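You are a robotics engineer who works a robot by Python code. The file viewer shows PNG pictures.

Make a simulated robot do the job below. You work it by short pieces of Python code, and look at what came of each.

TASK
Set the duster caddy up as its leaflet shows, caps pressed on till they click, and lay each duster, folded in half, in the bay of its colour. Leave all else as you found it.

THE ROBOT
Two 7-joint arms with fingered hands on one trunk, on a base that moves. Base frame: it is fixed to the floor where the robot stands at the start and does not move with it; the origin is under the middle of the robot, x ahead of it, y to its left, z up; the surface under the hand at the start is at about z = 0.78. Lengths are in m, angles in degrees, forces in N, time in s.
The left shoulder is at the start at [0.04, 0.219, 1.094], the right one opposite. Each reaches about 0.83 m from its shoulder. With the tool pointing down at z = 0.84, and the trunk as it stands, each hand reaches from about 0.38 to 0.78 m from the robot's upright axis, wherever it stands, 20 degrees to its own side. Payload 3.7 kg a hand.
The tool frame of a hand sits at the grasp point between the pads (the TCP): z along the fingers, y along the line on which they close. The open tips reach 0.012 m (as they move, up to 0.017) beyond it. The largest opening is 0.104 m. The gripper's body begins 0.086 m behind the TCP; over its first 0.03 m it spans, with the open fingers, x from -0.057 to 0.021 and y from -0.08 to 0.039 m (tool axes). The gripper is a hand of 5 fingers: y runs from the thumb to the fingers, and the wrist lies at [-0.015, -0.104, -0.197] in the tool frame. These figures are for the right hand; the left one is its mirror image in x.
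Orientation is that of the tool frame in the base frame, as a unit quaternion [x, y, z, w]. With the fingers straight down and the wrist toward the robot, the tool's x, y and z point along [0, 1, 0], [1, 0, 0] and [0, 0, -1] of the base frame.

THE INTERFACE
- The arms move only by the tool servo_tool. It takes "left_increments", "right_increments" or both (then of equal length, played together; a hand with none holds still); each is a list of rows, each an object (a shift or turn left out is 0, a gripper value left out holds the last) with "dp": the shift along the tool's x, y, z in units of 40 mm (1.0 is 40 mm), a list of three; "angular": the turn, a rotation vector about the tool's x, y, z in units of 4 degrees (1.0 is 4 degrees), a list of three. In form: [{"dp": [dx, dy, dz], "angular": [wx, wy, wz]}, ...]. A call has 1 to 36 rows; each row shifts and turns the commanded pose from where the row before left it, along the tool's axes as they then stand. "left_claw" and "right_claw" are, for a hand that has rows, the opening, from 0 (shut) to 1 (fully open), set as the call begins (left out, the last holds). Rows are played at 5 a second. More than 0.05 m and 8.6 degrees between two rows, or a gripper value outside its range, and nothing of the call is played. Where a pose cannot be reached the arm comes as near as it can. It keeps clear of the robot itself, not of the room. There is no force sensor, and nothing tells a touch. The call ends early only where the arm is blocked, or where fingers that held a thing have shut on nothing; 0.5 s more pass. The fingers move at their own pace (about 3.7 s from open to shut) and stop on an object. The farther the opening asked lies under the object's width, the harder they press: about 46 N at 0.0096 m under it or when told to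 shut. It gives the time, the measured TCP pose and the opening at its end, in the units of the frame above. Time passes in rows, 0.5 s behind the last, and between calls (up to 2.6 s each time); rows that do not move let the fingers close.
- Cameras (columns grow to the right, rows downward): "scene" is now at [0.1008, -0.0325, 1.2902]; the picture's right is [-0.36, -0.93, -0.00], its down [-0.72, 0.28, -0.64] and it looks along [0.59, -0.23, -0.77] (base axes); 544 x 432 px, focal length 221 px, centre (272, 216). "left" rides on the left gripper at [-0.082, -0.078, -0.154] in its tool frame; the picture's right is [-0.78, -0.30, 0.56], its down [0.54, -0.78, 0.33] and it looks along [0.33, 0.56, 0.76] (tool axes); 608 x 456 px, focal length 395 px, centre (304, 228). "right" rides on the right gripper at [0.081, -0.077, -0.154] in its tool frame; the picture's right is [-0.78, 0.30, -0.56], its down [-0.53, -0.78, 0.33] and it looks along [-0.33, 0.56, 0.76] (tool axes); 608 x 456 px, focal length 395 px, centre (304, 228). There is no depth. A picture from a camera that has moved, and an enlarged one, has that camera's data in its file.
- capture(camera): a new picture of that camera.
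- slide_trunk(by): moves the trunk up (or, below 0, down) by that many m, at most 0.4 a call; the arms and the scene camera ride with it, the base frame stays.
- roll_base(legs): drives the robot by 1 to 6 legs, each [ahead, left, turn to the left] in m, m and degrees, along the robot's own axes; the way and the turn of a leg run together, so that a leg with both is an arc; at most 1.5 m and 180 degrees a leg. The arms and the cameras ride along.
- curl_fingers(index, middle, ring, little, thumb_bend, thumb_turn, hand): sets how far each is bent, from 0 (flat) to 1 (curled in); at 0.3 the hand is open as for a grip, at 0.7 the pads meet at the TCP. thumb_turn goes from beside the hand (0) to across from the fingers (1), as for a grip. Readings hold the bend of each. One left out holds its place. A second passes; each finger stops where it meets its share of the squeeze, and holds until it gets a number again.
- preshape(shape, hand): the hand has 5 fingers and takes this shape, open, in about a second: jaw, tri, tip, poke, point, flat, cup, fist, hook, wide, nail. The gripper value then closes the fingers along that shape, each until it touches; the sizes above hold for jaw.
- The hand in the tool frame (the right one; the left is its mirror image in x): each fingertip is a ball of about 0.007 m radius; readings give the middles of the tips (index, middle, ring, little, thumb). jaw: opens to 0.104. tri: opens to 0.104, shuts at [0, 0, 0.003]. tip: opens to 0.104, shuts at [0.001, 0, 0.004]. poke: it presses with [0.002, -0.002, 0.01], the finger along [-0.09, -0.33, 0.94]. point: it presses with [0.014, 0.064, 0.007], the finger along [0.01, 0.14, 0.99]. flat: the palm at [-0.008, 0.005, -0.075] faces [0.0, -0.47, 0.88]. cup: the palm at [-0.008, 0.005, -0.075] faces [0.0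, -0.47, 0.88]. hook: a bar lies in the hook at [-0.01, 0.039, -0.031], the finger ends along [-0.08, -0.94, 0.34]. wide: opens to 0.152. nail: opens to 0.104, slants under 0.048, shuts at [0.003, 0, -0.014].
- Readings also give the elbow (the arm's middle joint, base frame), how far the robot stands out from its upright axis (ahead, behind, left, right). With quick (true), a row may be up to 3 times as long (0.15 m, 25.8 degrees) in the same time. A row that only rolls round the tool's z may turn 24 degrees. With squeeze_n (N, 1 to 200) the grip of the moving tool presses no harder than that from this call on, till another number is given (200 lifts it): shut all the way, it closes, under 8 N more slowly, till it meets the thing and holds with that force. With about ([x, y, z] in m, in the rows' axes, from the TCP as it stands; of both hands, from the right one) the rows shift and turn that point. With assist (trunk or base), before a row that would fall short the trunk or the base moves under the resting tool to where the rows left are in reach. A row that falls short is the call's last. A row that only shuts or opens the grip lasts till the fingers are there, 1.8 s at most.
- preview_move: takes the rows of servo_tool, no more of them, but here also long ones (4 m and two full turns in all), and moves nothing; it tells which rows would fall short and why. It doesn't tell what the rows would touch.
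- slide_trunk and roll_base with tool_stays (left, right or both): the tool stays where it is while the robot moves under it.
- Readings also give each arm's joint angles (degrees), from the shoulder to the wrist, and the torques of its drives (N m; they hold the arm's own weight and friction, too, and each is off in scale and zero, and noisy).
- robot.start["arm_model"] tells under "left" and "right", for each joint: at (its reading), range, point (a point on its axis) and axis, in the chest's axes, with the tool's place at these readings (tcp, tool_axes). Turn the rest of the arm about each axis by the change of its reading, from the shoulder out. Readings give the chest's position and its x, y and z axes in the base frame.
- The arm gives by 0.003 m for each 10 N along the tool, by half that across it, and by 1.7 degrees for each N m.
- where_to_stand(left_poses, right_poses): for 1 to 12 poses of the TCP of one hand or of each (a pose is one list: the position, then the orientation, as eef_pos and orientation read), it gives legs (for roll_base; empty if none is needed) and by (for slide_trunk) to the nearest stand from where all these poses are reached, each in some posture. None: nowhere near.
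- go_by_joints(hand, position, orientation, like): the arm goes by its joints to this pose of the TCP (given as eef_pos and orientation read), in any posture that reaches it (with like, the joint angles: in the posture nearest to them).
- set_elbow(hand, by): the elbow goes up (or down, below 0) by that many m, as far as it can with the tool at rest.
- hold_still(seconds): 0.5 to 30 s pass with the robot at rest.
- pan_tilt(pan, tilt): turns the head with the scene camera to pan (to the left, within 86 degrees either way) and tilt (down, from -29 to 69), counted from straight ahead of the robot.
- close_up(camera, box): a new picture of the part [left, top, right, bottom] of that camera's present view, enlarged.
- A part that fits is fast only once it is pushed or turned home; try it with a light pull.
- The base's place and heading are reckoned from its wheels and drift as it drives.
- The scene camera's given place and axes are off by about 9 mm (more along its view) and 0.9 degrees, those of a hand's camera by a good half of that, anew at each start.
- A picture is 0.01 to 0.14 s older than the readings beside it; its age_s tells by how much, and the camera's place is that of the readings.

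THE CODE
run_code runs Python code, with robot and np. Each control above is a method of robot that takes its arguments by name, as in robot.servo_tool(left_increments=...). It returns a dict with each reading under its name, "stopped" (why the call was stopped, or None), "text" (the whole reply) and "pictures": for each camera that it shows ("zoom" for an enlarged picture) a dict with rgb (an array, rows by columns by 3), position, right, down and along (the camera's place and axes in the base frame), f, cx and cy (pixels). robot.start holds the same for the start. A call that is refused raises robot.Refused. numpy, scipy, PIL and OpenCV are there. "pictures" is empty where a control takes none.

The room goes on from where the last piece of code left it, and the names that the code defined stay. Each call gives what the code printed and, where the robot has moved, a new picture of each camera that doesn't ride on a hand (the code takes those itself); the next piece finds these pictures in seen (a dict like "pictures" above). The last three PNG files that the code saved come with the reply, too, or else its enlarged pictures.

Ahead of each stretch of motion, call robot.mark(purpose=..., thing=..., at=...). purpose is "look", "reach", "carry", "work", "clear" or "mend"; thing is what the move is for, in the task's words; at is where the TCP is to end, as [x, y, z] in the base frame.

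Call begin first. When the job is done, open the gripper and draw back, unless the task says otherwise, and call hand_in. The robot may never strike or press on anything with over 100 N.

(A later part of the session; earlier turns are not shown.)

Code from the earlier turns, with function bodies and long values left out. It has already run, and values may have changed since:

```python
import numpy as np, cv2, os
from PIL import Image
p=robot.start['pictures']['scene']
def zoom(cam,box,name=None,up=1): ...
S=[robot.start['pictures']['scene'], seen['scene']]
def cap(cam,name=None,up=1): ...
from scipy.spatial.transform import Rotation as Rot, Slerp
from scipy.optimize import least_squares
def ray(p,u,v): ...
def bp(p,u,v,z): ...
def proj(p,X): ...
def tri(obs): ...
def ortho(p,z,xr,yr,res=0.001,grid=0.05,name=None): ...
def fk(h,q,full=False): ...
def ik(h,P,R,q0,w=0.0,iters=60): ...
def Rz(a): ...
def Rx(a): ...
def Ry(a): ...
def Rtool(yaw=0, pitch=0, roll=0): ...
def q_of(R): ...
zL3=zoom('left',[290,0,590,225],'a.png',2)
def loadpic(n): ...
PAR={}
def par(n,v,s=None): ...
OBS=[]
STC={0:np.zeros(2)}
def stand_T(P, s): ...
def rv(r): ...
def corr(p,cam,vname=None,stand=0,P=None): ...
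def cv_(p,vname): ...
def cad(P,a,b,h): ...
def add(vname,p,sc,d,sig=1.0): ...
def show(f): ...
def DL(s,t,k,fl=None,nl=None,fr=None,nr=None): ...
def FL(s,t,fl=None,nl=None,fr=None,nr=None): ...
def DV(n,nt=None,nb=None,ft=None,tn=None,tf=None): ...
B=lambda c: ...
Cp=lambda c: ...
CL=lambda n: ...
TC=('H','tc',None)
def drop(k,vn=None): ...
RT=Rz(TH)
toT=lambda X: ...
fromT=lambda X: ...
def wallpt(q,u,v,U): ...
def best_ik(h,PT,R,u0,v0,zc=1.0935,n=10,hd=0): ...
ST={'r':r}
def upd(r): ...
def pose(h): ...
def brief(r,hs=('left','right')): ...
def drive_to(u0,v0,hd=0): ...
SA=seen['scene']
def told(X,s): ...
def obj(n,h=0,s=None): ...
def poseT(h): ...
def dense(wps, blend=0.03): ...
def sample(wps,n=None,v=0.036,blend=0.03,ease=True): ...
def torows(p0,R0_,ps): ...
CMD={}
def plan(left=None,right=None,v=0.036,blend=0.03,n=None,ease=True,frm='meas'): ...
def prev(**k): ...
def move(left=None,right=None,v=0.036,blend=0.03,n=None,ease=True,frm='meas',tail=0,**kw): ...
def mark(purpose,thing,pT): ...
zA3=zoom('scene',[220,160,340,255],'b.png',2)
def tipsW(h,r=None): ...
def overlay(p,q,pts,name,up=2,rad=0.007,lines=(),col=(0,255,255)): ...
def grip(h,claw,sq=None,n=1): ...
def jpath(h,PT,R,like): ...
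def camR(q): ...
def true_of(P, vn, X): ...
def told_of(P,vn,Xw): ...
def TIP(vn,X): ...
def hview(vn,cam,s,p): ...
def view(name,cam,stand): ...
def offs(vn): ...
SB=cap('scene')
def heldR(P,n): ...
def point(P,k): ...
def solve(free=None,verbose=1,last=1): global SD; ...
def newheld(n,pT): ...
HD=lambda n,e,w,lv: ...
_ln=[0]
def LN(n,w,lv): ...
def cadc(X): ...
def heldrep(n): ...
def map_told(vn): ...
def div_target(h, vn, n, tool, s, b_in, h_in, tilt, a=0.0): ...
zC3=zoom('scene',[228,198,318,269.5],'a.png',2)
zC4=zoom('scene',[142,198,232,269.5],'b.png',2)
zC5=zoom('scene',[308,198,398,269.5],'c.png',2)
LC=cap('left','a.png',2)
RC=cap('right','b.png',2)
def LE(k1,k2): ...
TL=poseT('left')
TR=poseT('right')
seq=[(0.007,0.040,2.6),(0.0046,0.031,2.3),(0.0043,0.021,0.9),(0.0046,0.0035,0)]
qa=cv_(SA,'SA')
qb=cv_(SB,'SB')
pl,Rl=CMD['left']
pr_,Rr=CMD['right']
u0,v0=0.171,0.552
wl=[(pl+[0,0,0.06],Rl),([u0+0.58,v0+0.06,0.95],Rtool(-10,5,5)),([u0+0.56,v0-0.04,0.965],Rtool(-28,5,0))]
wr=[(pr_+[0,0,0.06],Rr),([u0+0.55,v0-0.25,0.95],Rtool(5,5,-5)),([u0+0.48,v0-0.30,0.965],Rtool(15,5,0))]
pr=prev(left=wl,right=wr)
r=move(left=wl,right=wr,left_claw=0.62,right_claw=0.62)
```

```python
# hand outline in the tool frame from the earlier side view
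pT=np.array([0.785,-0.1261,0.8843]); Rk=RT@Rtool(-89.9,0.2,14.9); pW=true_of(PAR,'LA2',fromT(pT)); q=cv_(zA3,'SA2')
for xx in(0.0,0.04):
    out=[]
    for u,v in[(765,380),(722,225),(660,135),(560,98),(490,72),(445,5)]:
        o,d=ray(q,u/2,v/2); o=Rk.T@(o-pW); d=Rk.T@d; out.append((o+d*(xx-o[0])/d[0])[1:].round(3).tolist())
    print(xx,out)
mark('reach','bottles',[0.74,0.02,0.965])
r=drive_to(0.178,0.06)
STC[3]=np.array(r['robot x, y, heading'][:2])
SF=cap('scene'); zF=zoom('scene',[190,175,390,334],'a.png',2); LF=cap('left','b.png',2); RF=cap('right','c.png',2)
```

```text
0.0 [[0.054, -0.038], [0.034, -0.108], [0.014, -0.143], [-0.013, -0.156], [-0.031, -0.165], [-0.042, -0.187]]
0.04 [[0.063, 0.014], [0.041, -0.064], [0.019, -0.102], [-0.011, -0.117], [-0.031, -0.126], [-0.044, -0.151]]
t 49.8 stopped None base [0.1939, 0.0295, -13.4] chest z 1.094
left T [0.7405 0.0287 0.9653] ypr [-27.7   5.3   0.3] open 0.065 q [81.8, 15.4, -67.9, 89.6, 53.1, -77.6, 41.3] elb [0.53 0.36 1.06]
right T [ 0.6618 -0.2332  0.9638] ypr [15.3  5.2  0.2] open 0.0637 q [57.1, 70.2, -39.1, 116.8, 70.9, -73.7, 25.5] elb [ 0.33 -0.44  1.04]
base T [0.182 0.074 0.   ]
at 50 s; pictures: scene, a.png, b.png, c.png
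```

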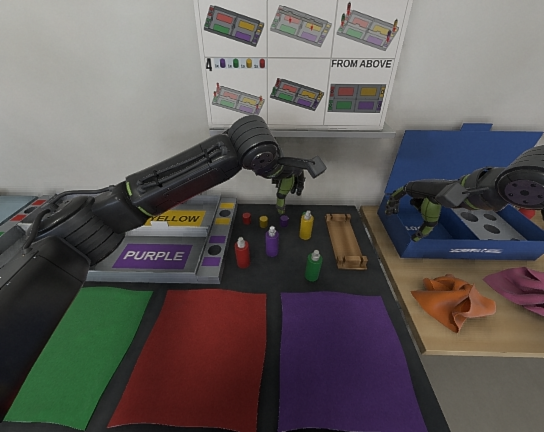

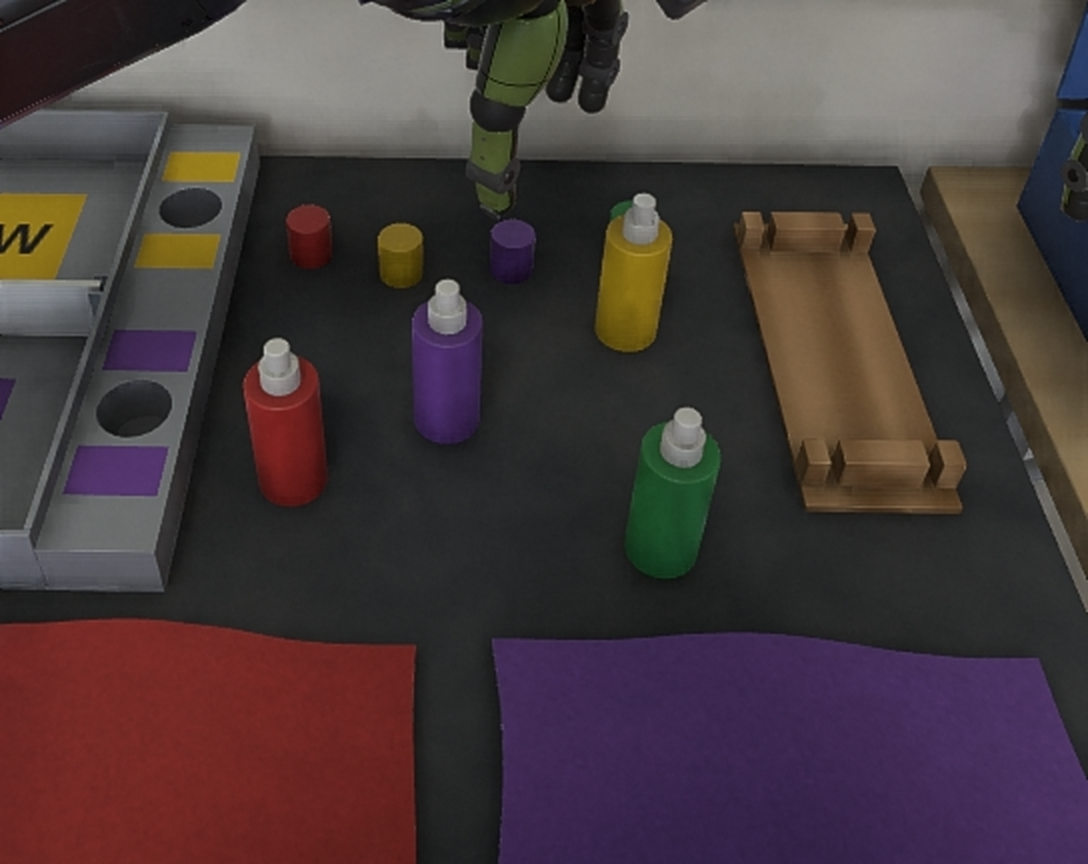

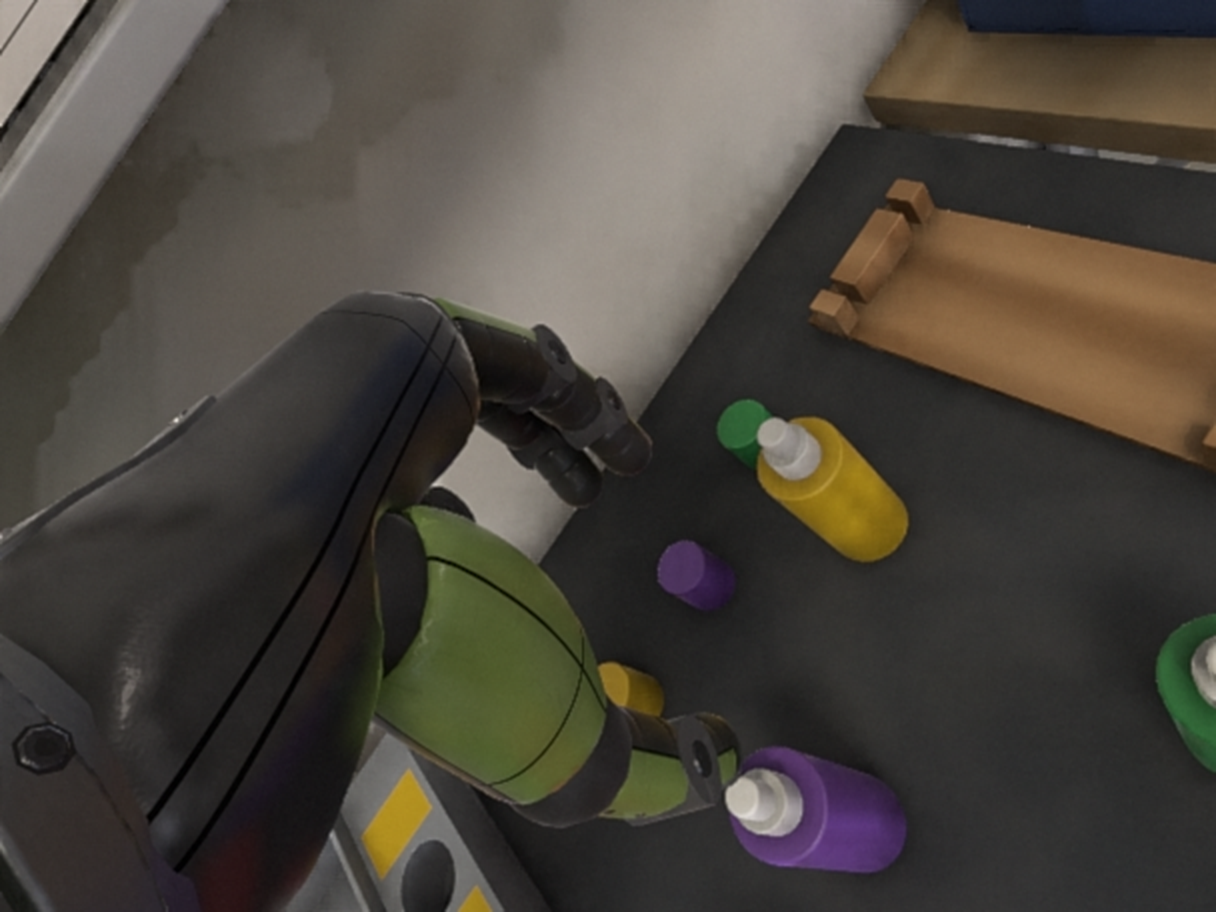

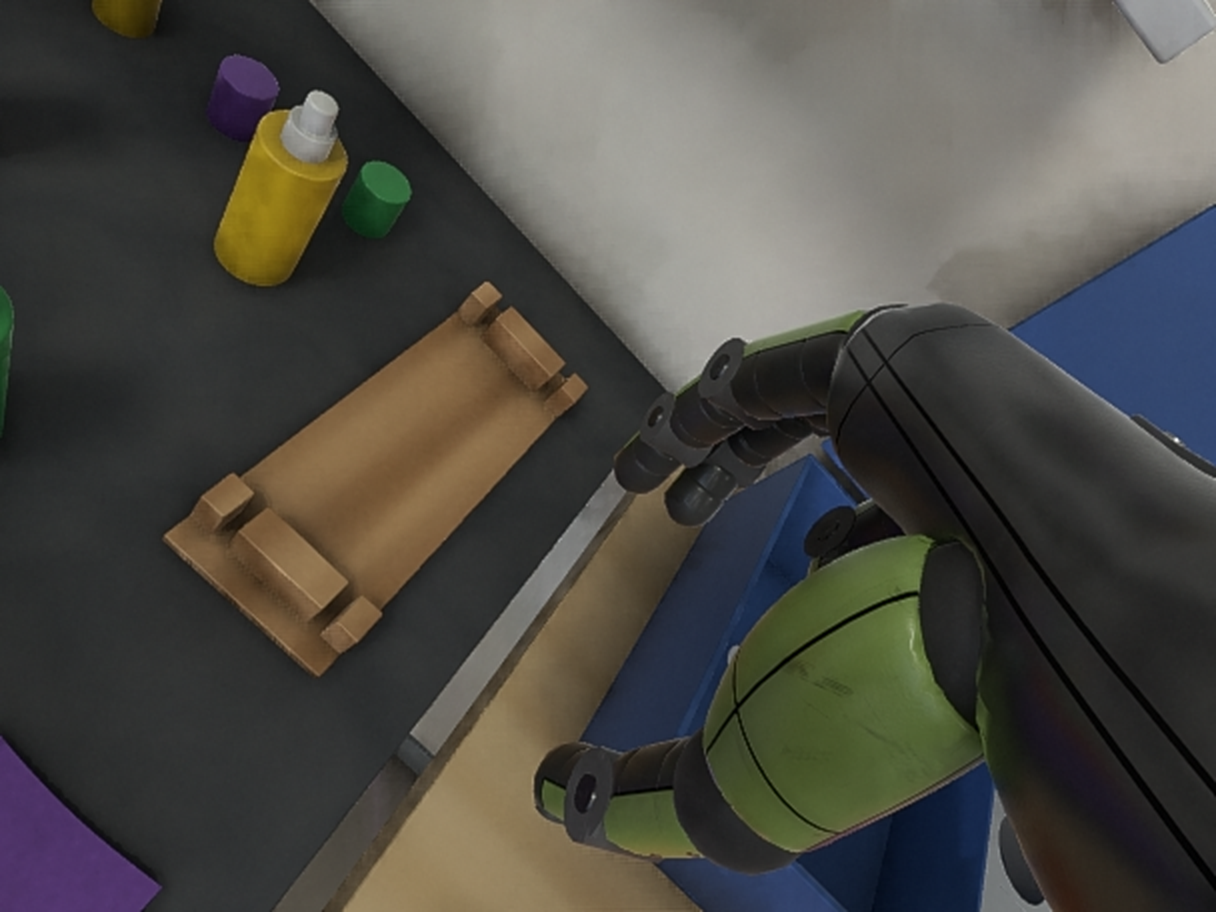

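```python
view('SF','scene',3); hview('LF','left',3,LF); hview('RF','right',3,RF)
add('SF',zF,2,{**DL(-1,1,1,(171,152),(161,181),(240,153),(234,182)),**DL(-1,1,-1,(146,233),(134,267),(221,234),(213,268)),**DL(-1,-1,1,(116,330),(103,370),(196,331),(187,371)),**DL(-1,-1,-1,(79,446),(63,494),(169,447),(158,495)),('DC',-1,-1,1):(155,553),('DC',-1,1,1):(254,126),
 B('R'):(276,346),B('P'):(446,289),B('Y'):(645,201),B('G'):(687,416),Cp('R'):(308,218),Cp('Y'):(400,237),Cp('P'):(513,233),TC:(897,167),CL('Rfr'):(416,646),CL('Pfl'):(492,639),CL('Pfr'):(1039,658)})
add('LF',LF,2,{B('Y'):(772,433),B('P'):(741,798),Cp('G'):(742,424),Cp('P'):(680,568),TC:(842,125),**DL(-1,1,1,(360,836),(382,880),(410,768),(432,808))})
add('RF',RF,2,{B('Y'):(322,102),Cp('G'):(386,183),Cp('P'):(248,79),CL('Pfr'):(162,887)})
solve(last=3); show(lambda n:n[:2] in('s3',) or n in 'zt hb hc'.split()); print([(vn,offs(vn)) for vn in('LF','RF')])
from scipy.ndimage import map_coordinates
HUE={'R':(0,14),'Y':(47,12),'G':(135,22),'P':(272,18)}
def colsig(rgb,c):
    f=rgb.astype(np.float32); hsv=cv2.cvtColor(f/255,cv2.COLOR_RGB2HSV); h0,w=HUE[c]
    dh=np.abs((hsv[...,0]-h0+180)%360-180); ch=f.max(-1)-f.min(-1)
    return ch*np.clip((2*w-dh)/w,0,1), hsv[...,1]
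def findedge(sig,sat,uv,nrm,w,minsig=14):
    t=np.arange(-w-3,w+3.01,0.5); out=np.full(len(uv),np.nan); H,W=sig.shape
    X=uv[:,None,:]+t[None,:,None]*nrm[:,None,:]
    ok=(X[...,0].min(1)>1)&(X[...,0].max(1)<W-1)&(X[...,1].min(1)>1)&(X[...,1].max(1)<H-1)
    v=map_coordinates(sig,[X[...,1]-0.5,X[...,0]-0.5],order=1,mode='nearest'); s=map_coordinates(sat,[X[...,1]-0.5,X[...,0]-0.5],order=1,mode='nearest')
    for i in np.where(ok)[0]:
        g=v[i,:-4]-v[i,4:]; g[:4]=0; g[-4:]=0; j=int(g.argmax())+2
        if j<6 or j>len(t)-7: continue
        a=v[i,j-6:j-3].mean(); b=v[i,j+4:j+7].mean()
        if a<minsig or b>0.35*a or s[i,j-6:j-3].mean()<0.35: continue
        m=(a+b)/2; seg=v[i,j-4:j+5]; k=np.where((seg[:-1]>=m)&(seg[1:]<m))[0]
        if len(k)==0: continue
        k=k[0]; out[i]=t[j-4+k]+0.5*(seg[k]-m)/(seg[k]-seg[k+1])
    return out
def cylpts(c,ax,rad,h,ph,tt):
    e1=np.cross([0,1,0],ax); e1/=np.linalg.norm(e1); e2=np.cross(ax,e1)
    return c+np.outer(tt*h,ax)+rad*(np.outer(np.cos(ph),e1)+np.outer(np.sin(ph),e2))
def contour(q,c,ax,rad,h):
    ph=np.linspace(0,2*np.pi,90,endpoint=False); PH=np.r_[ph,ph]; TT=np.r_[np.zeros(90),np.ones(90)]
    uv=proj(q,cylpts(c,ax,rad,h,PH,TT)); hull=cv2.convexHull(uv.astype(np.float32),returnPoints=False).ravel(); ctr=uv.mean(0); o=[]
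    for a,b in zip(hull,np.roll(hull,-1)):
        d=uv[b]-uv[a]; n=np.array([d[1],-d[0]])/np.linalg.norm(d)
        if n@(uv[a]-ctr)<0: n=-n
        if TT[a]!=TT[b]:
            for s in np.linspace(0.06,0.94,22): o.append((PH[a],s,*n))
        elif a%2==0: o.append((PH[a],TT[a],*n))
    o=np.array(o); return o[:,0],o[:,1],o[:,2:]
def fitcyl(qs,col,c0,rad,h,tilt0=(0,0),sig=(0.01,0.01,0.01,0.1,0.1,1e-5,1e-5),ws=(8,5,3,3),draw=None,masks=None):
    x0=np.r_[c0,tilt0,rad,h]; x=x0.copy(); sg=np.array(sig); SG=[colsig(q['rgb'],col) for q in qs]
    axf=lambda x:np.array([x[3],x[4],1])/np.linalg.norm([x[3],x[4],1])
    for w in ws:
        M=[]
        for iq,(q,(s1,s2)) in enumerate(zip(qs,SG)):
            ph,tt,n=contour(q,x[:3],axf(x),x[5],x[6]); uv=proj(q,cylpts(x[:3],axf(x),x[5],x[6],ph,tt))
            pxmm=q['f']/((x[:3]-q['position'])@q['along'])*0.001
            d=findedge(s1,s2,uv,n,max(2.5,w*0.5*pxmm)); k=~np.isnan(d)
            M.append((q,ph[k],tt[k],n[k],uv[k]+n[k]*d[k,None]))
        def res(x):
            return np.concatenate([((proj(q,cylpts(x[:3],axf(x),x[5],x[6],ph,tt))-m)*n).sum(1) for q,ph,tt,n,m in M]+[(x-x0)/sg])
        x=least_squares(res,x,loss='cauchy',f_scale=0.8,x_scale=sg).x
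    e=res(x)[:-7]; info=([len(m[1]) for m in M],float(np.median(np.abs(e))) if len(e) else None)
    if draw:
        tiles=[]
        for q,ph,tt,n,m in M:
            p2,t2,_=contour(q,x[:3],axf(x),x[5],x[6]); uv=proj(q,cylpts(x[:3],axf(x),x[5],x[6],p2,t2)); ce=(uv.max(0)+uv.min(0))/2; s=520/((uv.max(0)-uv.min(0)).max()*1.7)
            A=np.array([[s,0,260-s*(ce[0]-0.5)-0.5],[0,s,260-s*(ce[1]-0.5)-0.5]]); im=cv2.warpAffine(q['rgb'],A,(520,520),flags=cv2.INTER_CUBIC)
            for P_,cc,rr in((uv,(0,255,255),1),(m,(255,255,255),1)):
                for p in P_: cv2.circle(im,tuple(np.round((p-ce)*s+260).astype(int).tolist()),rr,cc,-1)
            tiles.append(im)
        Image.fromarray(np.hstack(tiles)).save(draw)
    return x,info
W3=lambda n,h=0:np.array([PAR[n+'_x'],PAR[n+'_y'],PAR['zt']+h])
qs=[cv_(zF,'SF'),cv_(LF,'LF'),cv_(RF,'RF')]
x,i=fitcyl(qs,'Y',W3('bY'),0.017,0.078,sig=(0.003,0.003,0.001,1e-4,1e-4,0.003,0.01),draw='a.png'); print((x[:3]-W3('bY'))*1000,x[5:],i)
x,i=fitcyl(qs,'P',W3('kP'),0.012,0.0265,sig=(0.003,0.003,0.001,1e-4,1e-4,0.003,0.01),draw='b.png'); print((x[:3]-W3('kP'))*1000,x[5:],i)
q=cv_(zL3,'L0'); zz=PAR['zt']+PAR['hd']
pts=np.array([cadc(bp(q,u/2,v/2,zz))[:2] for u,v in[(208,520),(250,565),(336,478),(295,437),(236,464),(305,541)]])
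f=least_squares(lambda x:np.linalg.norm(pts-x[:2],axis=1)-x[2],[-0.08,-0.33,0.02]); print('well',f.x,f.fun)
q=cv_(zA3,'SA2')
for nm,(a,b,hh) in dict(nozzle=((236,770),(282,770),0.099),collar=((229,808),(297,808),0.088)).items(): print(nm,np.linalg.norm(bp(q,a[0]/2,a[1]/2,PAR['zt']+hh)-bp(q,b[0]/2,b[1]/2,PAR['zt']+hh)))
```

```text
SF 29 rms 0.52 []
LF 9 rms 0.62 []
RF 4 rms 0.52 []
zt=0.7820(0.0016), hb=0.0998(0.0007), hc=0.0283(0.0007), s3_x=0.0036(0.0013), s3_y=-0.0018(0.0014), s3_a=0.0012(0.0021)
[('LF', array([-1.1, -4.2,  1.1])), ('RF', array([ 3.5,  4.4, -1.9]))]
[-0.20012027 -0.44519657  0.39616475] [0.0180777  0.07531576] ([80, 81, 80], 0.19429431828395693)
[ 0.23224266 -0.14209999 -1.38473233] [0.01327794 0.02981616] ([89, 89, 81], 0.19529233989163694)
well [-0.08037827 -0.33062978  0.01906073] [-4.19647787e-05  5.59293988e-05 -6.82415124e-05  8.05219146e-05
 -2.49861338e-05 -1.25876650e-06]
nozzle 0.012595430253480077
collar 0.018759384236825632
at 50 s; pictures: a.png, b.png
```

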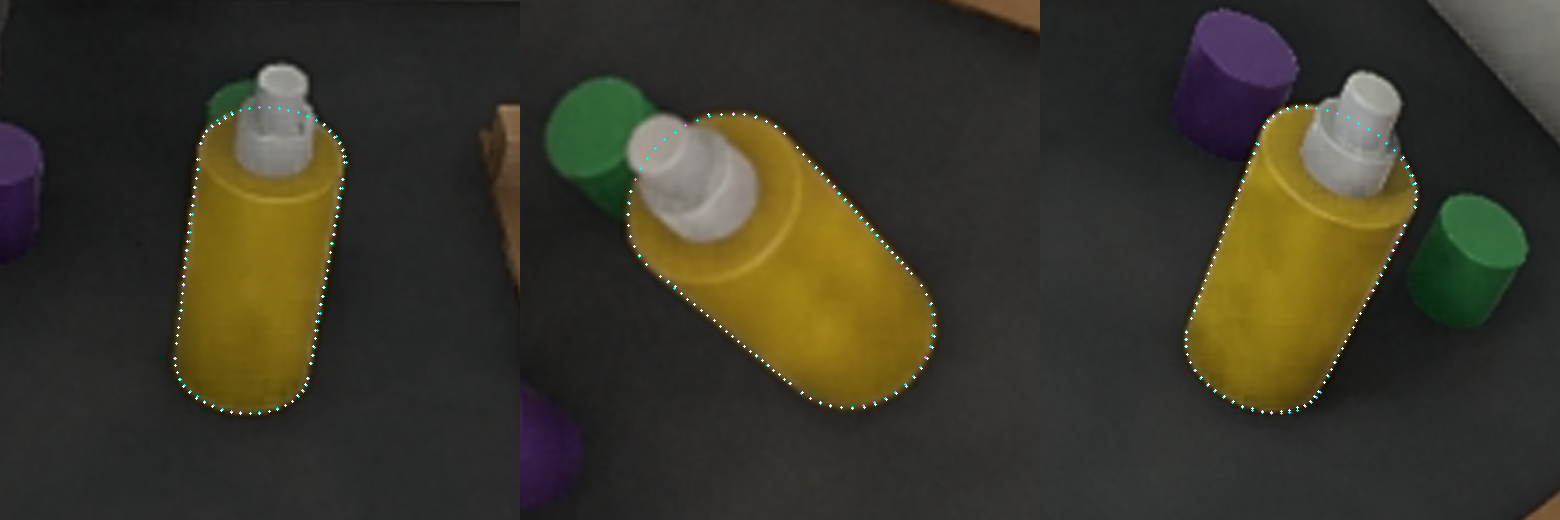

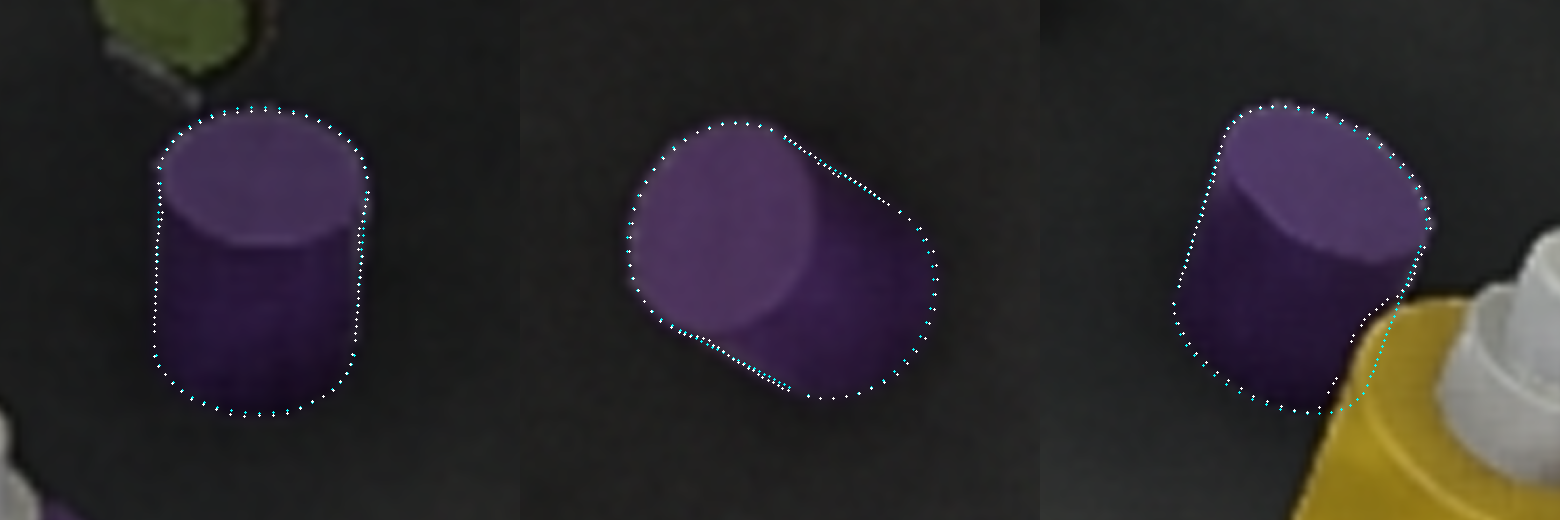

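```python
OUT=np.array([[x,y,z] for x in(-0.024,0.058) for y,z in[(0.074,-0.02),(0.06,-0.05),(0.04,-0.11),(0.018,-0.145),(-0.012,-0.16),(-0.04,-0.19)]]+[[0.015+0.06*np.cos(a),-0.104+0.06*np.sin(a),z] for a in np.arange(0,6.28,0.78) for z in(-0.2,-0.245)])
def shelf_clear(h,wps):
    W=[poseT(h)]+list(wps); m=9
    for p,R in sample(W,60):
        O=OUT*([1,1,1] if h=='left' else [-1,1,1]); X=O@R.T+p
        d=np.maximum(0,np.maximum(np.array([0.84,-0.225,1.085])-X,X-np.array([0.97,0.225,1.45]))); m=min(m,np.linalg.norm(d,axis=1).min(),0.958-X[:,0].max())
    return round(m,3)
def go(h,wps,check=True,**k):
    wps=[(np.array(p,float),R) for p,R in wps]; c=shelf_clear(h,wps)
    a,W=plan(**{h:wps},**{x:k[x] for x in('v','blend','n','ease','frm') if x in k}); t=robot.preview_move(**a)['text']
    print('clear',c,t.split('\n')[0])
    assert c>0.012 and 'fall short' not in t
    return move(**{h:wps},**k)
def T_of(vn,X): return toT(told_of(PAR,vn,X))
gY=T_of('LF',W3('bY',0.060)); RY=Rtool(-28,5,0); print(gY)
mark('reach','yellow bottle',gY)
r=go('left',[(gY+[-0.004,0.004,0.075],RY),(gY,RY)],v=0.03,tail=1)
L1=cap('left','a.png',1.5)
x,i=fitcyl([corr(L1,'left')],'Y',fromT(gY-[0,0,0.06]),0.018,0.0755,sig=(0.005,0.005,0.002,1e-4,1e-4,1e-5,1e-5),draw='b.png'); print(toT(x[:3]),i)
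```

```text
[ 0.79734331 -0.03387192  0.84093191]
clear 0.029 every row is in reach
t 51.6 stopped None base [0.1939, 0.0294, -13.4] chest z 1.0945
left T [ 0.7977 -0.0338  0.8409] ypr [-27.9   5.2  -0.1] open 0.065 q [73.4, 1.4, -74.6, 63.1, 45.1, -59.2, 36.0] elb [0.53 0.28 1.01]
  err left [ 0.3  0.  -0. ] mm [-0.2 -0.2  0.1] deg
[ 0.79661363 -0.03337925  0.78198208] ([72], 0.24948528095031697)
at 52 s; pictures: scene, a.png, b.png
```

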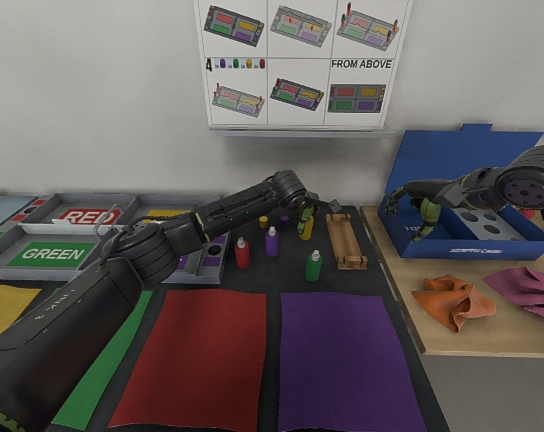

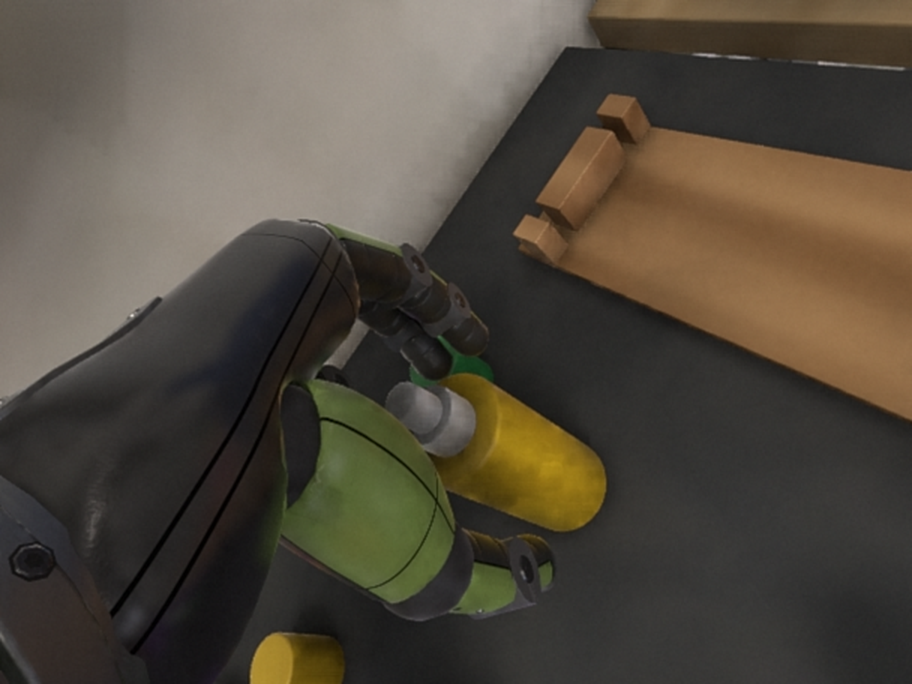

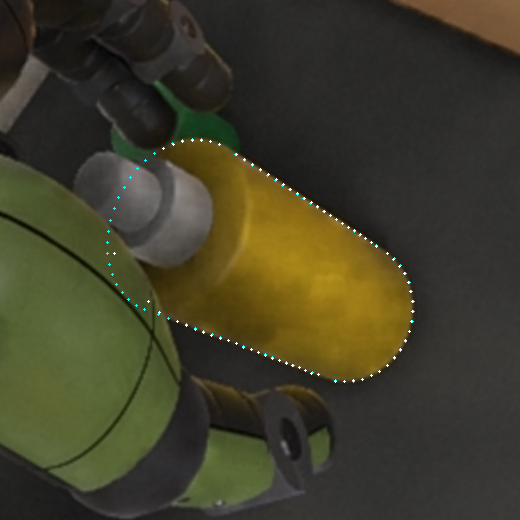

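```python
LABCOL={(1,1):'R',(1,-1):'G',(-1,1):'Y',(-1,-1):'P'}
def boxes():
    P=PAR;D=P['D'];bi=P['bi'];hw=0.0445
    return [((-D,bi,0),(D,bi+0.0035,hw)),((-D,-bi-0.0035,0),(D,-bi,hw)),((-D,-bi,0),(-D+0.0035,bi,hw)),((-D,-0.003,0),(D,0.003,hw)),((-0.003,-bi,0),(0.003,bi,hw)),((-0.003,0.125,0),(0.003,0.175,0.064)),((-0.003,-0.175,0),(0.003,-0.125,0.064))]
def occl(o,X):
    oc=cadc(o); Xc=np.array([cadc(x) for x in X]); d=Xc-oc; bad=np.zeros(len(X),bool)
    for lo,hi in boxes():
        lo=np.array(lo)-0.0015;hi=np.array(hi)+0.0015
        t1=(lo-oc)/d;t2=(hi-oc)/d; a=np.minimum(t1,t2).max(1); b=np.maximum(t1,t2).min(1); bad|=(a<b)&(a<0.999)
    return bad
FLOOR=[True]
def label_edges():
    E=[]
    for (s,t),c in LABCOL.items():
        rects=[[('DL',s,t,k,i,j) for i,j in((1,1),(1,-1),(-1,-1),(-1,1))] for k in(1,-1)]
        if FLOOR[0]: rects.append([('FL',s,t,i,j) for i,j in((1,1),(1,-1),(-1,-1),(-1,1))])
        for rc in rects:
            ctr=np.mean([point(PAR,k) for k in rc],0)
            for a,b in zip(rc,rc[1:]+rc[:1]): E.append((c,a,b,ctr))
    return E
def track(vn,pics,extra=lambda n:False,ws=(7,3,1.5),draw=None):
    free=lambda n:n.startswith('v_'+vn+'_') or extra(n)
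    SG=[{c:colsig(p['rgb'],c) for c in HUE} for p in pics]; n0=len(OBS)
    for w in ws:
        del OBS[n0:]
        for p,sg in zip(pics,SG):
            q=cv_(p,vn); d={}
            for c,a,b,ctr in label_edges():
                A=point(PAR,a);Bq=point(PAR,b); X=A+np.outer(np.linspace(0.15,0.85,4 if a[0]=='DL' else 6),Bq-A); zc=(X-q['position'])@q['along']
                if zc.min()<0.05: continue
                uv=proj(q,X); t=uv[-1]-uv[0]; n=np.array([t[1],-t[0]])/np.linalg.norm(t)
                if n@(uv[0]-proj(q,ctr))<0: n=-n
                e=findedge(*sg[c],uv,np.tile(n,(len(uv),1)),max(2,w*0.001*q['f']/zc.mean()),20); e[occl(q['position'],X)]=np.nan
                for m,ee in zip(uv,e):
                    if not np.isnan(ee): d[LE(a,b)]=tuple(m+n*ee)
            if d: add(vn,p,1,d,0.7)
        if len(OBS)==n0: print('no edges'); return
        import io,contextlib
        with contextlib.redirect_stdout(io.StringIO()) as buf: solve(free,last=len(OBS)-n0)
        if w!=ws[-1]: continue
        print(' | '.join(l[:70] for l in buf.getvalue().strip().split('\n')))
    if draw:
        p=pics[0]; q=cv_(p,vn); overlay(p,q,[],draw,1.5,lines=[[point(PAR,a),point(PAR,b)] for c,a,b,_ in label_edges()])
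def well(c,h=None):
    s,t=[k for k,v in LABCOL.items() if v==c][0]; return cad(PAR,t*PAR['aw'],s*PAR['bw'],PAR['hd'] if h is None else h)
def zoom_at(X,w=90,name=None):
    p=cap('scene'); uv=proj(corr(p,'scene'),X); hh=w*432/544
    x0=float(np.clip(uv[0]-w/2,0,544-w)); y0=float(np.clip(uv[1]-hh/2,0,432-hh))
    return zoom('scene',[x0,y0,x0+w,y0+hh],name,1.5)
r=grip('left',0.0,12)
wY=T_of('LF',well('Y')); hv=wY+[0,0,0.060+0.008]; RY2=Rtool(-12,5,0)
mark('carry','yellow bottle',wY+[0,0,0.03])
r=go('left',[(gY+[0,0,0.052],RY),(hv+[-0.005,-0.02,0.012],RY2),(hv,RY2)],v=0.034,tail=1)
NV=[0]
def look(h,s,Xc,w=110,names=('a.png','b.png')):
    NV[0]+=1; sv='S%dn'%NV[0]; hvn='H%dn'%NV[0]
    z=zoom_at(Xc,w,names[0]); p=cap(h,names[1],1.5); view(sv,'scene',s); hview(hvn,h,s,p)
    return sv,z,hvn,p
sv,z,hn,p=look('left',3,well('Y')+[-0.03,0,0.02])
track(sv,[z]); track(hn,[p],draw='b.png'); print(offs(hn))
def held_bottle(c,h,sv,z,hn,p,draw='c.png'):
    pT,R=poseT(h); c0=true_of(PAR,hn,fromT(pT-[0,0,0.06]))
    x,i=fitcyl([cv_(z,sv),cv_(p,hn)],c,c0,0.018,0.0755,sig=(0.005,0.005,0.003,0.1,0.1,1e-5,1e-5),draw=draw)
    print('bottom vs well mm',(toT(x[:3]-well(c))*1000).round(1),'tilt deg',np.degrees(toT([x[3],x[4],0])[:2]).round(1),i); return x
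x=held_bottle('Y','left',sv,z,hn,p)
```

```text
t 53.9 stopped None base [0.1939, 0.0294, -13.4] chest z 1.0944
left T [ 0.7976 -0.0341  0.8411] ypr [-27.7   5.2  -0.2] open 0.0257 q [73.5, 1.4, -74.6, 63.1, 45.2, -59.3, 36.0] elb [0.53 0.28 1.01]
  tips [[-0.0093, 0.02, 0.0035], [0.0095, 0.018, 0.0041], [0.0003, -0.024, 0.0029]]
clear 0.012 every row is in reach
Traceback (most recent call last):
  File "code37", line 54, in <module>
    r=go('left',[(gY+[0,0,0.052],RY),(hv+[-0.005,-0.02,0.012],RY2),(hv,RY2)],v=0.034,tail=1)
  File "code36", line 13, in go
    assert c>0.012 and 'fall short' not in t
           ^^^^^^^^^^^^^^^^^^^^^^^^^^^^^^^^^
AssertionError
at 54 s; pictures: scene
```

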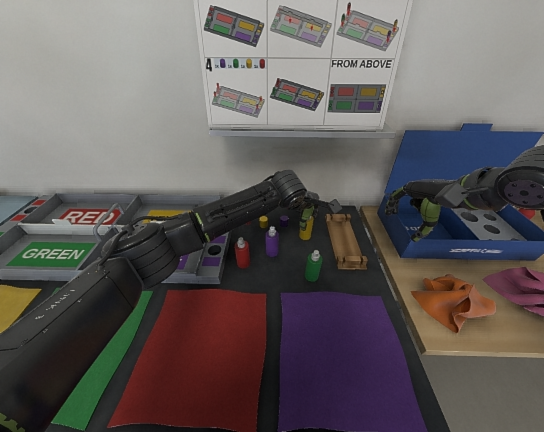

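```python
OUT[:,1]=np.where(OUT[:,1]>0.055,0.057,OUT[:,1])   # fingers at most 6.5 cm open
r=go('left',[(gY+[0,0,0.052],RY),(hv+[-0.005,-0.02,0.012],RY2),(hv,RY2)],v=0.034,tail=1)
NV=[0]
def look(h,s,Xc,w=110,names=('a.png','b.png')):
    NV[0]+=1; sv='S%dn'%NV[0]; hvn='H%dn'%NV[0]
    z=zoom_at(Xc,w,names[0]); p=cap(h,names[1],1.5); view(sv,'scene',s); hview(hvn,h,s,p)
    return sv,z,hvn,p
sv,z,hn,p=look('left',3,well('Y')+[-0.03,0,0.02])
track(sv,[z]); track(hn,[p],draw='b.png'); print(offs(hn))
def held_bottle(c,h,sv,z,hn,p,draw='c.png'):
    pT,R=poseT(h); c0=true_of(PAR,hn,fromT(pT-[0,0,0.06]))
    x,i=fitcyl([cv_(z,sv),cv_(p,hn)],c,c0,0.018,0.0755,sig=(0.005,0.005,0.003,0.1,0.1,1e-5,1e-5),draw=draw)
    print('bottom vs well mm',(toT(x[:3]-well(c))*1000).round(1),'tilt deg',np.degrees(toT([x[3],x[4],0])[:2]).round(1),i); return x
x=held_bottle('Y','left',sv,z,hn,p)
```

```text
clear 0.029 every row is in reach
t 56.6 stopped None base [0.1939, 0.0294, -13.4] chest z 1.094
left T [0.8649 0.2316 0.8839] ypr [-12.4   4.8   0.1] open 0.0256 q [74.8, 28.1, -65.4, 67.8, 53.9, -61.8, 25.2] elb [0.5  0.42 1.03]
  err left [ 1.4 -0.3  0.8] mm [ 0.1  0.2 -0.4] deg
S1n 55 rms 0.36 []
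H1n 30 rms 0.45 []
[ 1.2 -4.7 -0.9]
bottom vs well mm [ 0.9  0.3 10.5] tilt deg [-1.1 -0.4] ([52, 42], 0.1439102344761456)
at 57 s; pictures: scene, a.png, b.png, c.png
```

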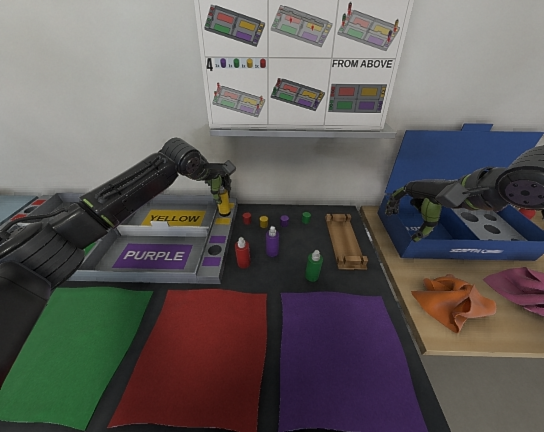

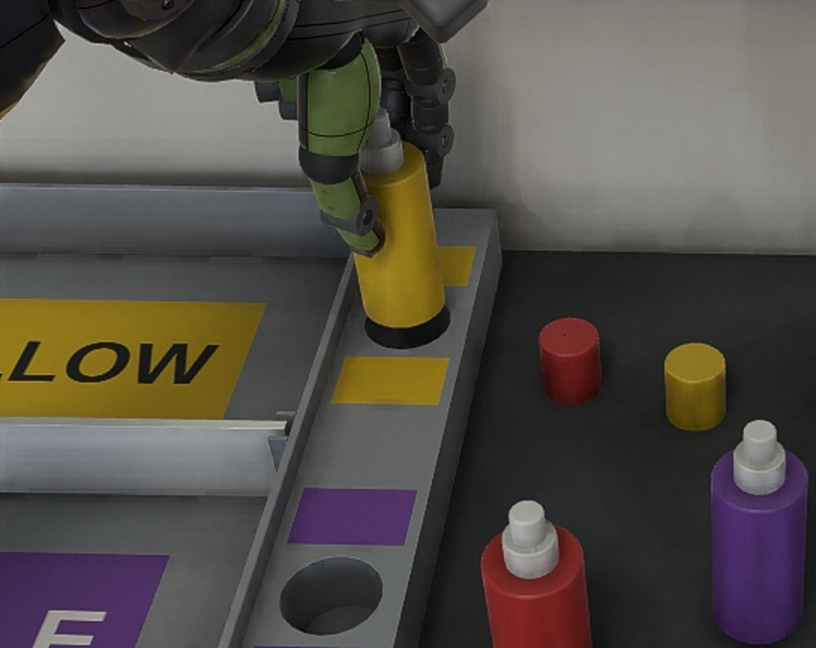

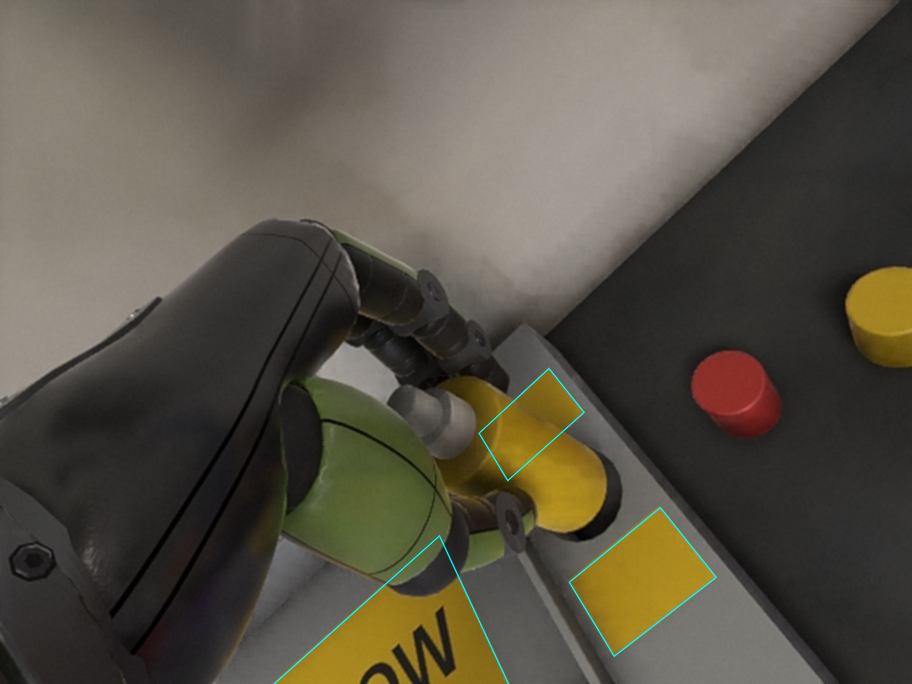

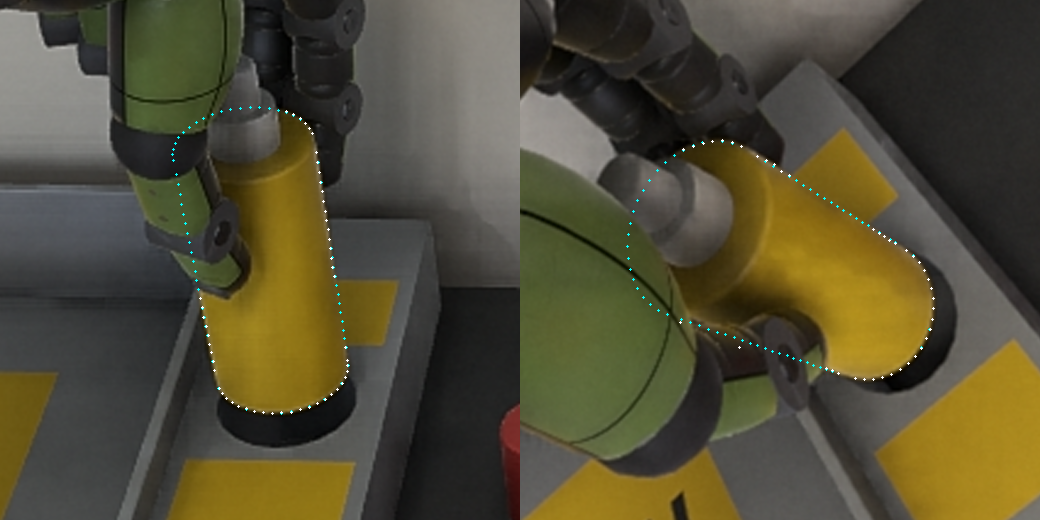

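```python
rr=robot.capture(camera='left'); print(list(rr.keys())[:8], rr.get('left_eef_pos'), ST['r']['left_eef_pos'])
MOUNT={}
for h in('left','right'):
    pp=robot.capture(camera=h)['pictures'][h]; p_,R_=pose(h); print(h,R_.T@(pp['position']-p_))
def align(h,hn,c0,ax,target):
    # tool pose (told, table frame) that brings point c0 to target with ax upright
    M,o=map_told(hn); a=M@ax; z_=M@np.array([0,0,1.]); v=np.cross(a,z_); dR=rv(v/np.linalg.norm(v)*np.arctan2(np.linalg.norm(v),a@z_))
    pT,R=poseT(h); return (M@target+o)+dR@(pT-(M@c0+o)),dR@R
axf=lambda x:np.array([x[3],x[4],1])/np.linalg.norm([x[3],x[4],1])
def cap(cam,name=None,up=1):
    r=upd(robot.capture(camera=cam)); p=r['pictures'][cam]
    if name:
        im=Image.fromarray(p['rgb'])
        if up!=1: im=im.resize((int(im.width*up),int(im.height*up)),Image.LANCZOS)
        im.save(name)
    return p
upd(rr)
q=cv_(z,sv)
for d in(0.025,0.028,0.03,0.032):
    print(d,(proj(q,well('P')+fromT([0.019,0,-d]))*1.5).round(1))
```

```text
['stopped', 'text', 'taken', 'pictures'] None [0.8951, 0.0223, 0.8839]
left [-0.08149653 -0.07807206 -0.15392354]
right [ 0.08139389 -0.07682752 -0.15354177]
0.025 [352.2 598.2]
0.028 [353.4 603.1]
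0.03 [354.2 606.3]
0.032 [355.  609.6]
at 57 s; pictures: none, as the robot has not moved
```

```python
for h in('left','right'):
    pp=loadpic('000_'+h); p_=np.array(robot.start[h+'_eef_pos']); R_=Rot.from_quat(robot.start[h+'_orientation']).as_matrix()
    MOUNT[h]=(R_.T@(pp['position']-p_),R_.T@Rot.from_matrix(camR(pp)).as_matrix())
def sync(h,p):
    R=Rot.from_matrix(camR(p)).as_matrix()@MOUNT[h][1].T; pos=p['position']-R@MOUNT[h][0]
    r=dict(ST['r']); r[h+'_eef_pos']=pos.tolist(); r[h+'_orientation']=Rot.from_matrix(R).as_quat().tolist(); ST['r']=r
def cap(cam,name=None,up=1):
    p=robot.capture(camera=cam)['pictures'][cam]
    if cam!='scene': sync(cam,p)
    if name:
        im=Image.fromarray(p['rgb'])
        if up!=1: im=im.resize((int(im.width*up),int(im.height*up)),Image.LANCZOS)
        im.save(name)
    return p
print(poseT('left')[0]); sync('left',p); print(poseT('left')[0])
def seat_bottle(c,h,hn,x):
    w1=align(h,hn,x[:3],axf(x),well(c)+[0,0,0.003]); w2=align(h,hn,x[:3],axf(x),well(c)+[0,0,-0.030])
    mark('carry',{'Y':'yellow','P':'purple','R':'red','G':'green'}[c]+' bottle',w2[0])
    return go(h,[w1,w2],n=5,blend=0.002,tail=1)
r=seat_bottle('Y','left',hn,x)
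sv,z,hn,p=look('left',3,well('Y')+[-0.03,0,0.02])
print(ST['r']['left_joint torques'])
```

```text
[0.86489617 0.23163747 0.8839    ]
[0.86436587 0.23132696 0.88415688]
clear 0.027 every row is in reach
t 58.0 stopped None base [0.1939, 0.0294, -13.4] chest z 1.0933
left T [0.8646 0.2319 0.8454] ypr [-12.3   3.9  -0.2] open 0.0256 q [72.4, 27.5, -67.6, 65.4, 53.8, -57.7, 25.4] elb [0.5  0.42 1.01]
  err left [0.1 0.4 1.8] mm [ 0.4 -0.2 -0. ] deg
[16.84, 0.1, 5.01, 3.15, -0.19, 0.46, -0.22]
at 58 s; pictures: scene, a.png, b.png
```

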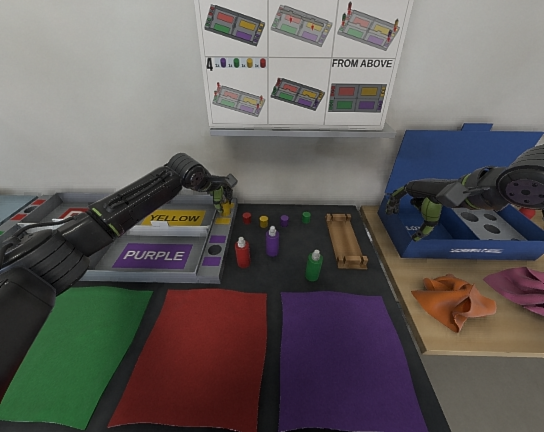

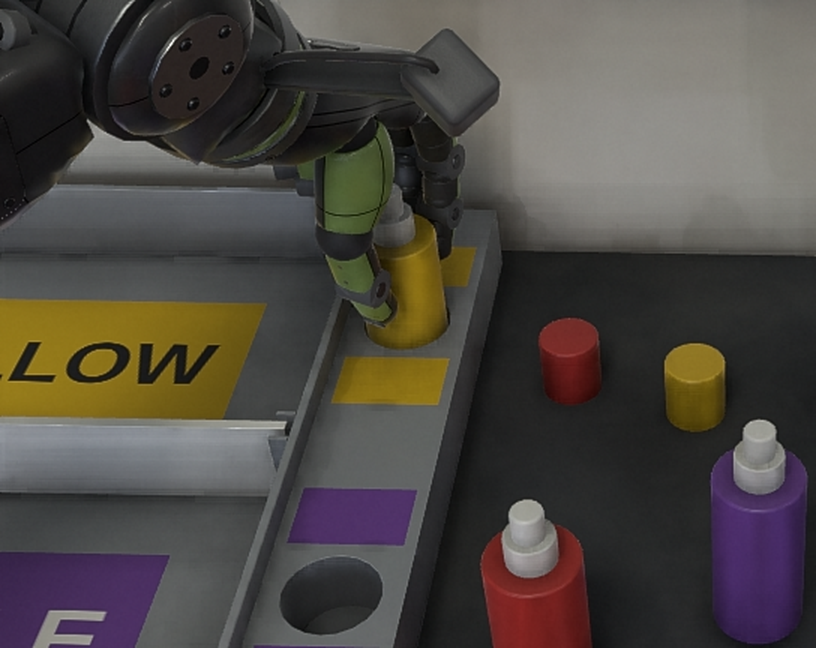

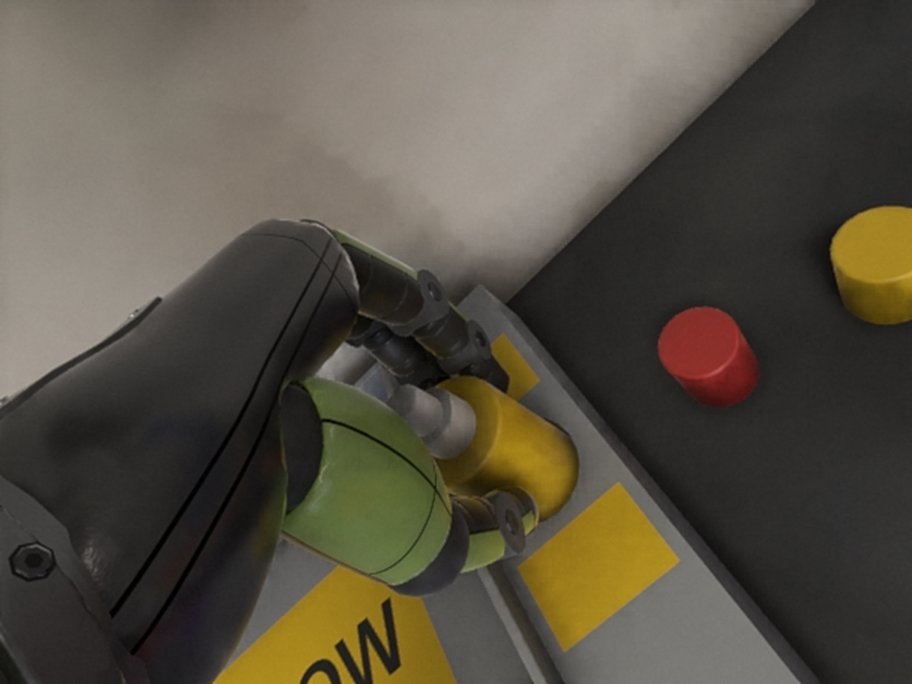

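```python
def release(h,claw,thing):
    mark('clear',thing,poseT(h)[0]+[0,0,0.05])
    r=upd(robot.servo_tool(**{h+'_increments':[{'dp':[0,0,0]}],h+'_claw':claw})); brief(r,[h]); return r
def check_at(h,c,g,hg,rad=0.018,H=0.0755,draw='b.png'):
    p=cap(h,'a.png',1.5)
    x,i=fitcyl([corr(p,h)],c,fromT(g-[0,0,hg]),rad,H,sig=(0.005,0.005,0.001,1e-4,1e-4,1e-5,1e-5),draw=draw); d=toT(x[:3])+[0,0,hg]-poseT(h)[0]; print('object - TCP mm',(d*1000).round(1),i); return d
r=release('left',0.43,'yellow bottle')
p0,R0_=poseT('left')
gP=T_of('LF',W3('bP',0.060)); RP=Rtool(-18,4,0)
mark('reach','purple bottle',gP)
r=go('left',[(p0+[0,0,0.05],R0_),(p0+[-0.03,-0.035,0.068],R0_),(gP+[0.003,0.004,0.078],RP),(gP,RP)],left_claw=0.62,v=0.034,tail=1)
d=check_at('left','P',gP,0.06)
```

```text
t 59.3 stopped None base [0.1939, 0.0294, -13.4] chest z 1.0929
left T [0.8649 0.2322 0.8431] ypr [-12.3   3.9  -0.2] open 0.0455 q [72.2, 27.6, -67.7, 65.4, 53.7, -57.6, 25.4] elb [0.5  0.42 1.01]
clear 0.027 every row is in reach
t 62.0 stopped None base [0.1939, 0.0294, -13.4] chest z 1.0941
left T [0.7278 0.0704 0.8422] ypr [-17.7   4.2  -0.1] open 0.0637 q [69.1, 21.9, -74.4, 96.7, 38.4, -74.0, 54.8] elb [0.5  0.39 0.99]
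  err left [ 0.1 -0.5  1.1] mm [-0.1 -0.1  0.3] deg
object - TCP mm [ 1.7  0.5 -1.2] ([19], 0.653247491158728)
at 62 s; pictures: scene, a.png, b.png
```

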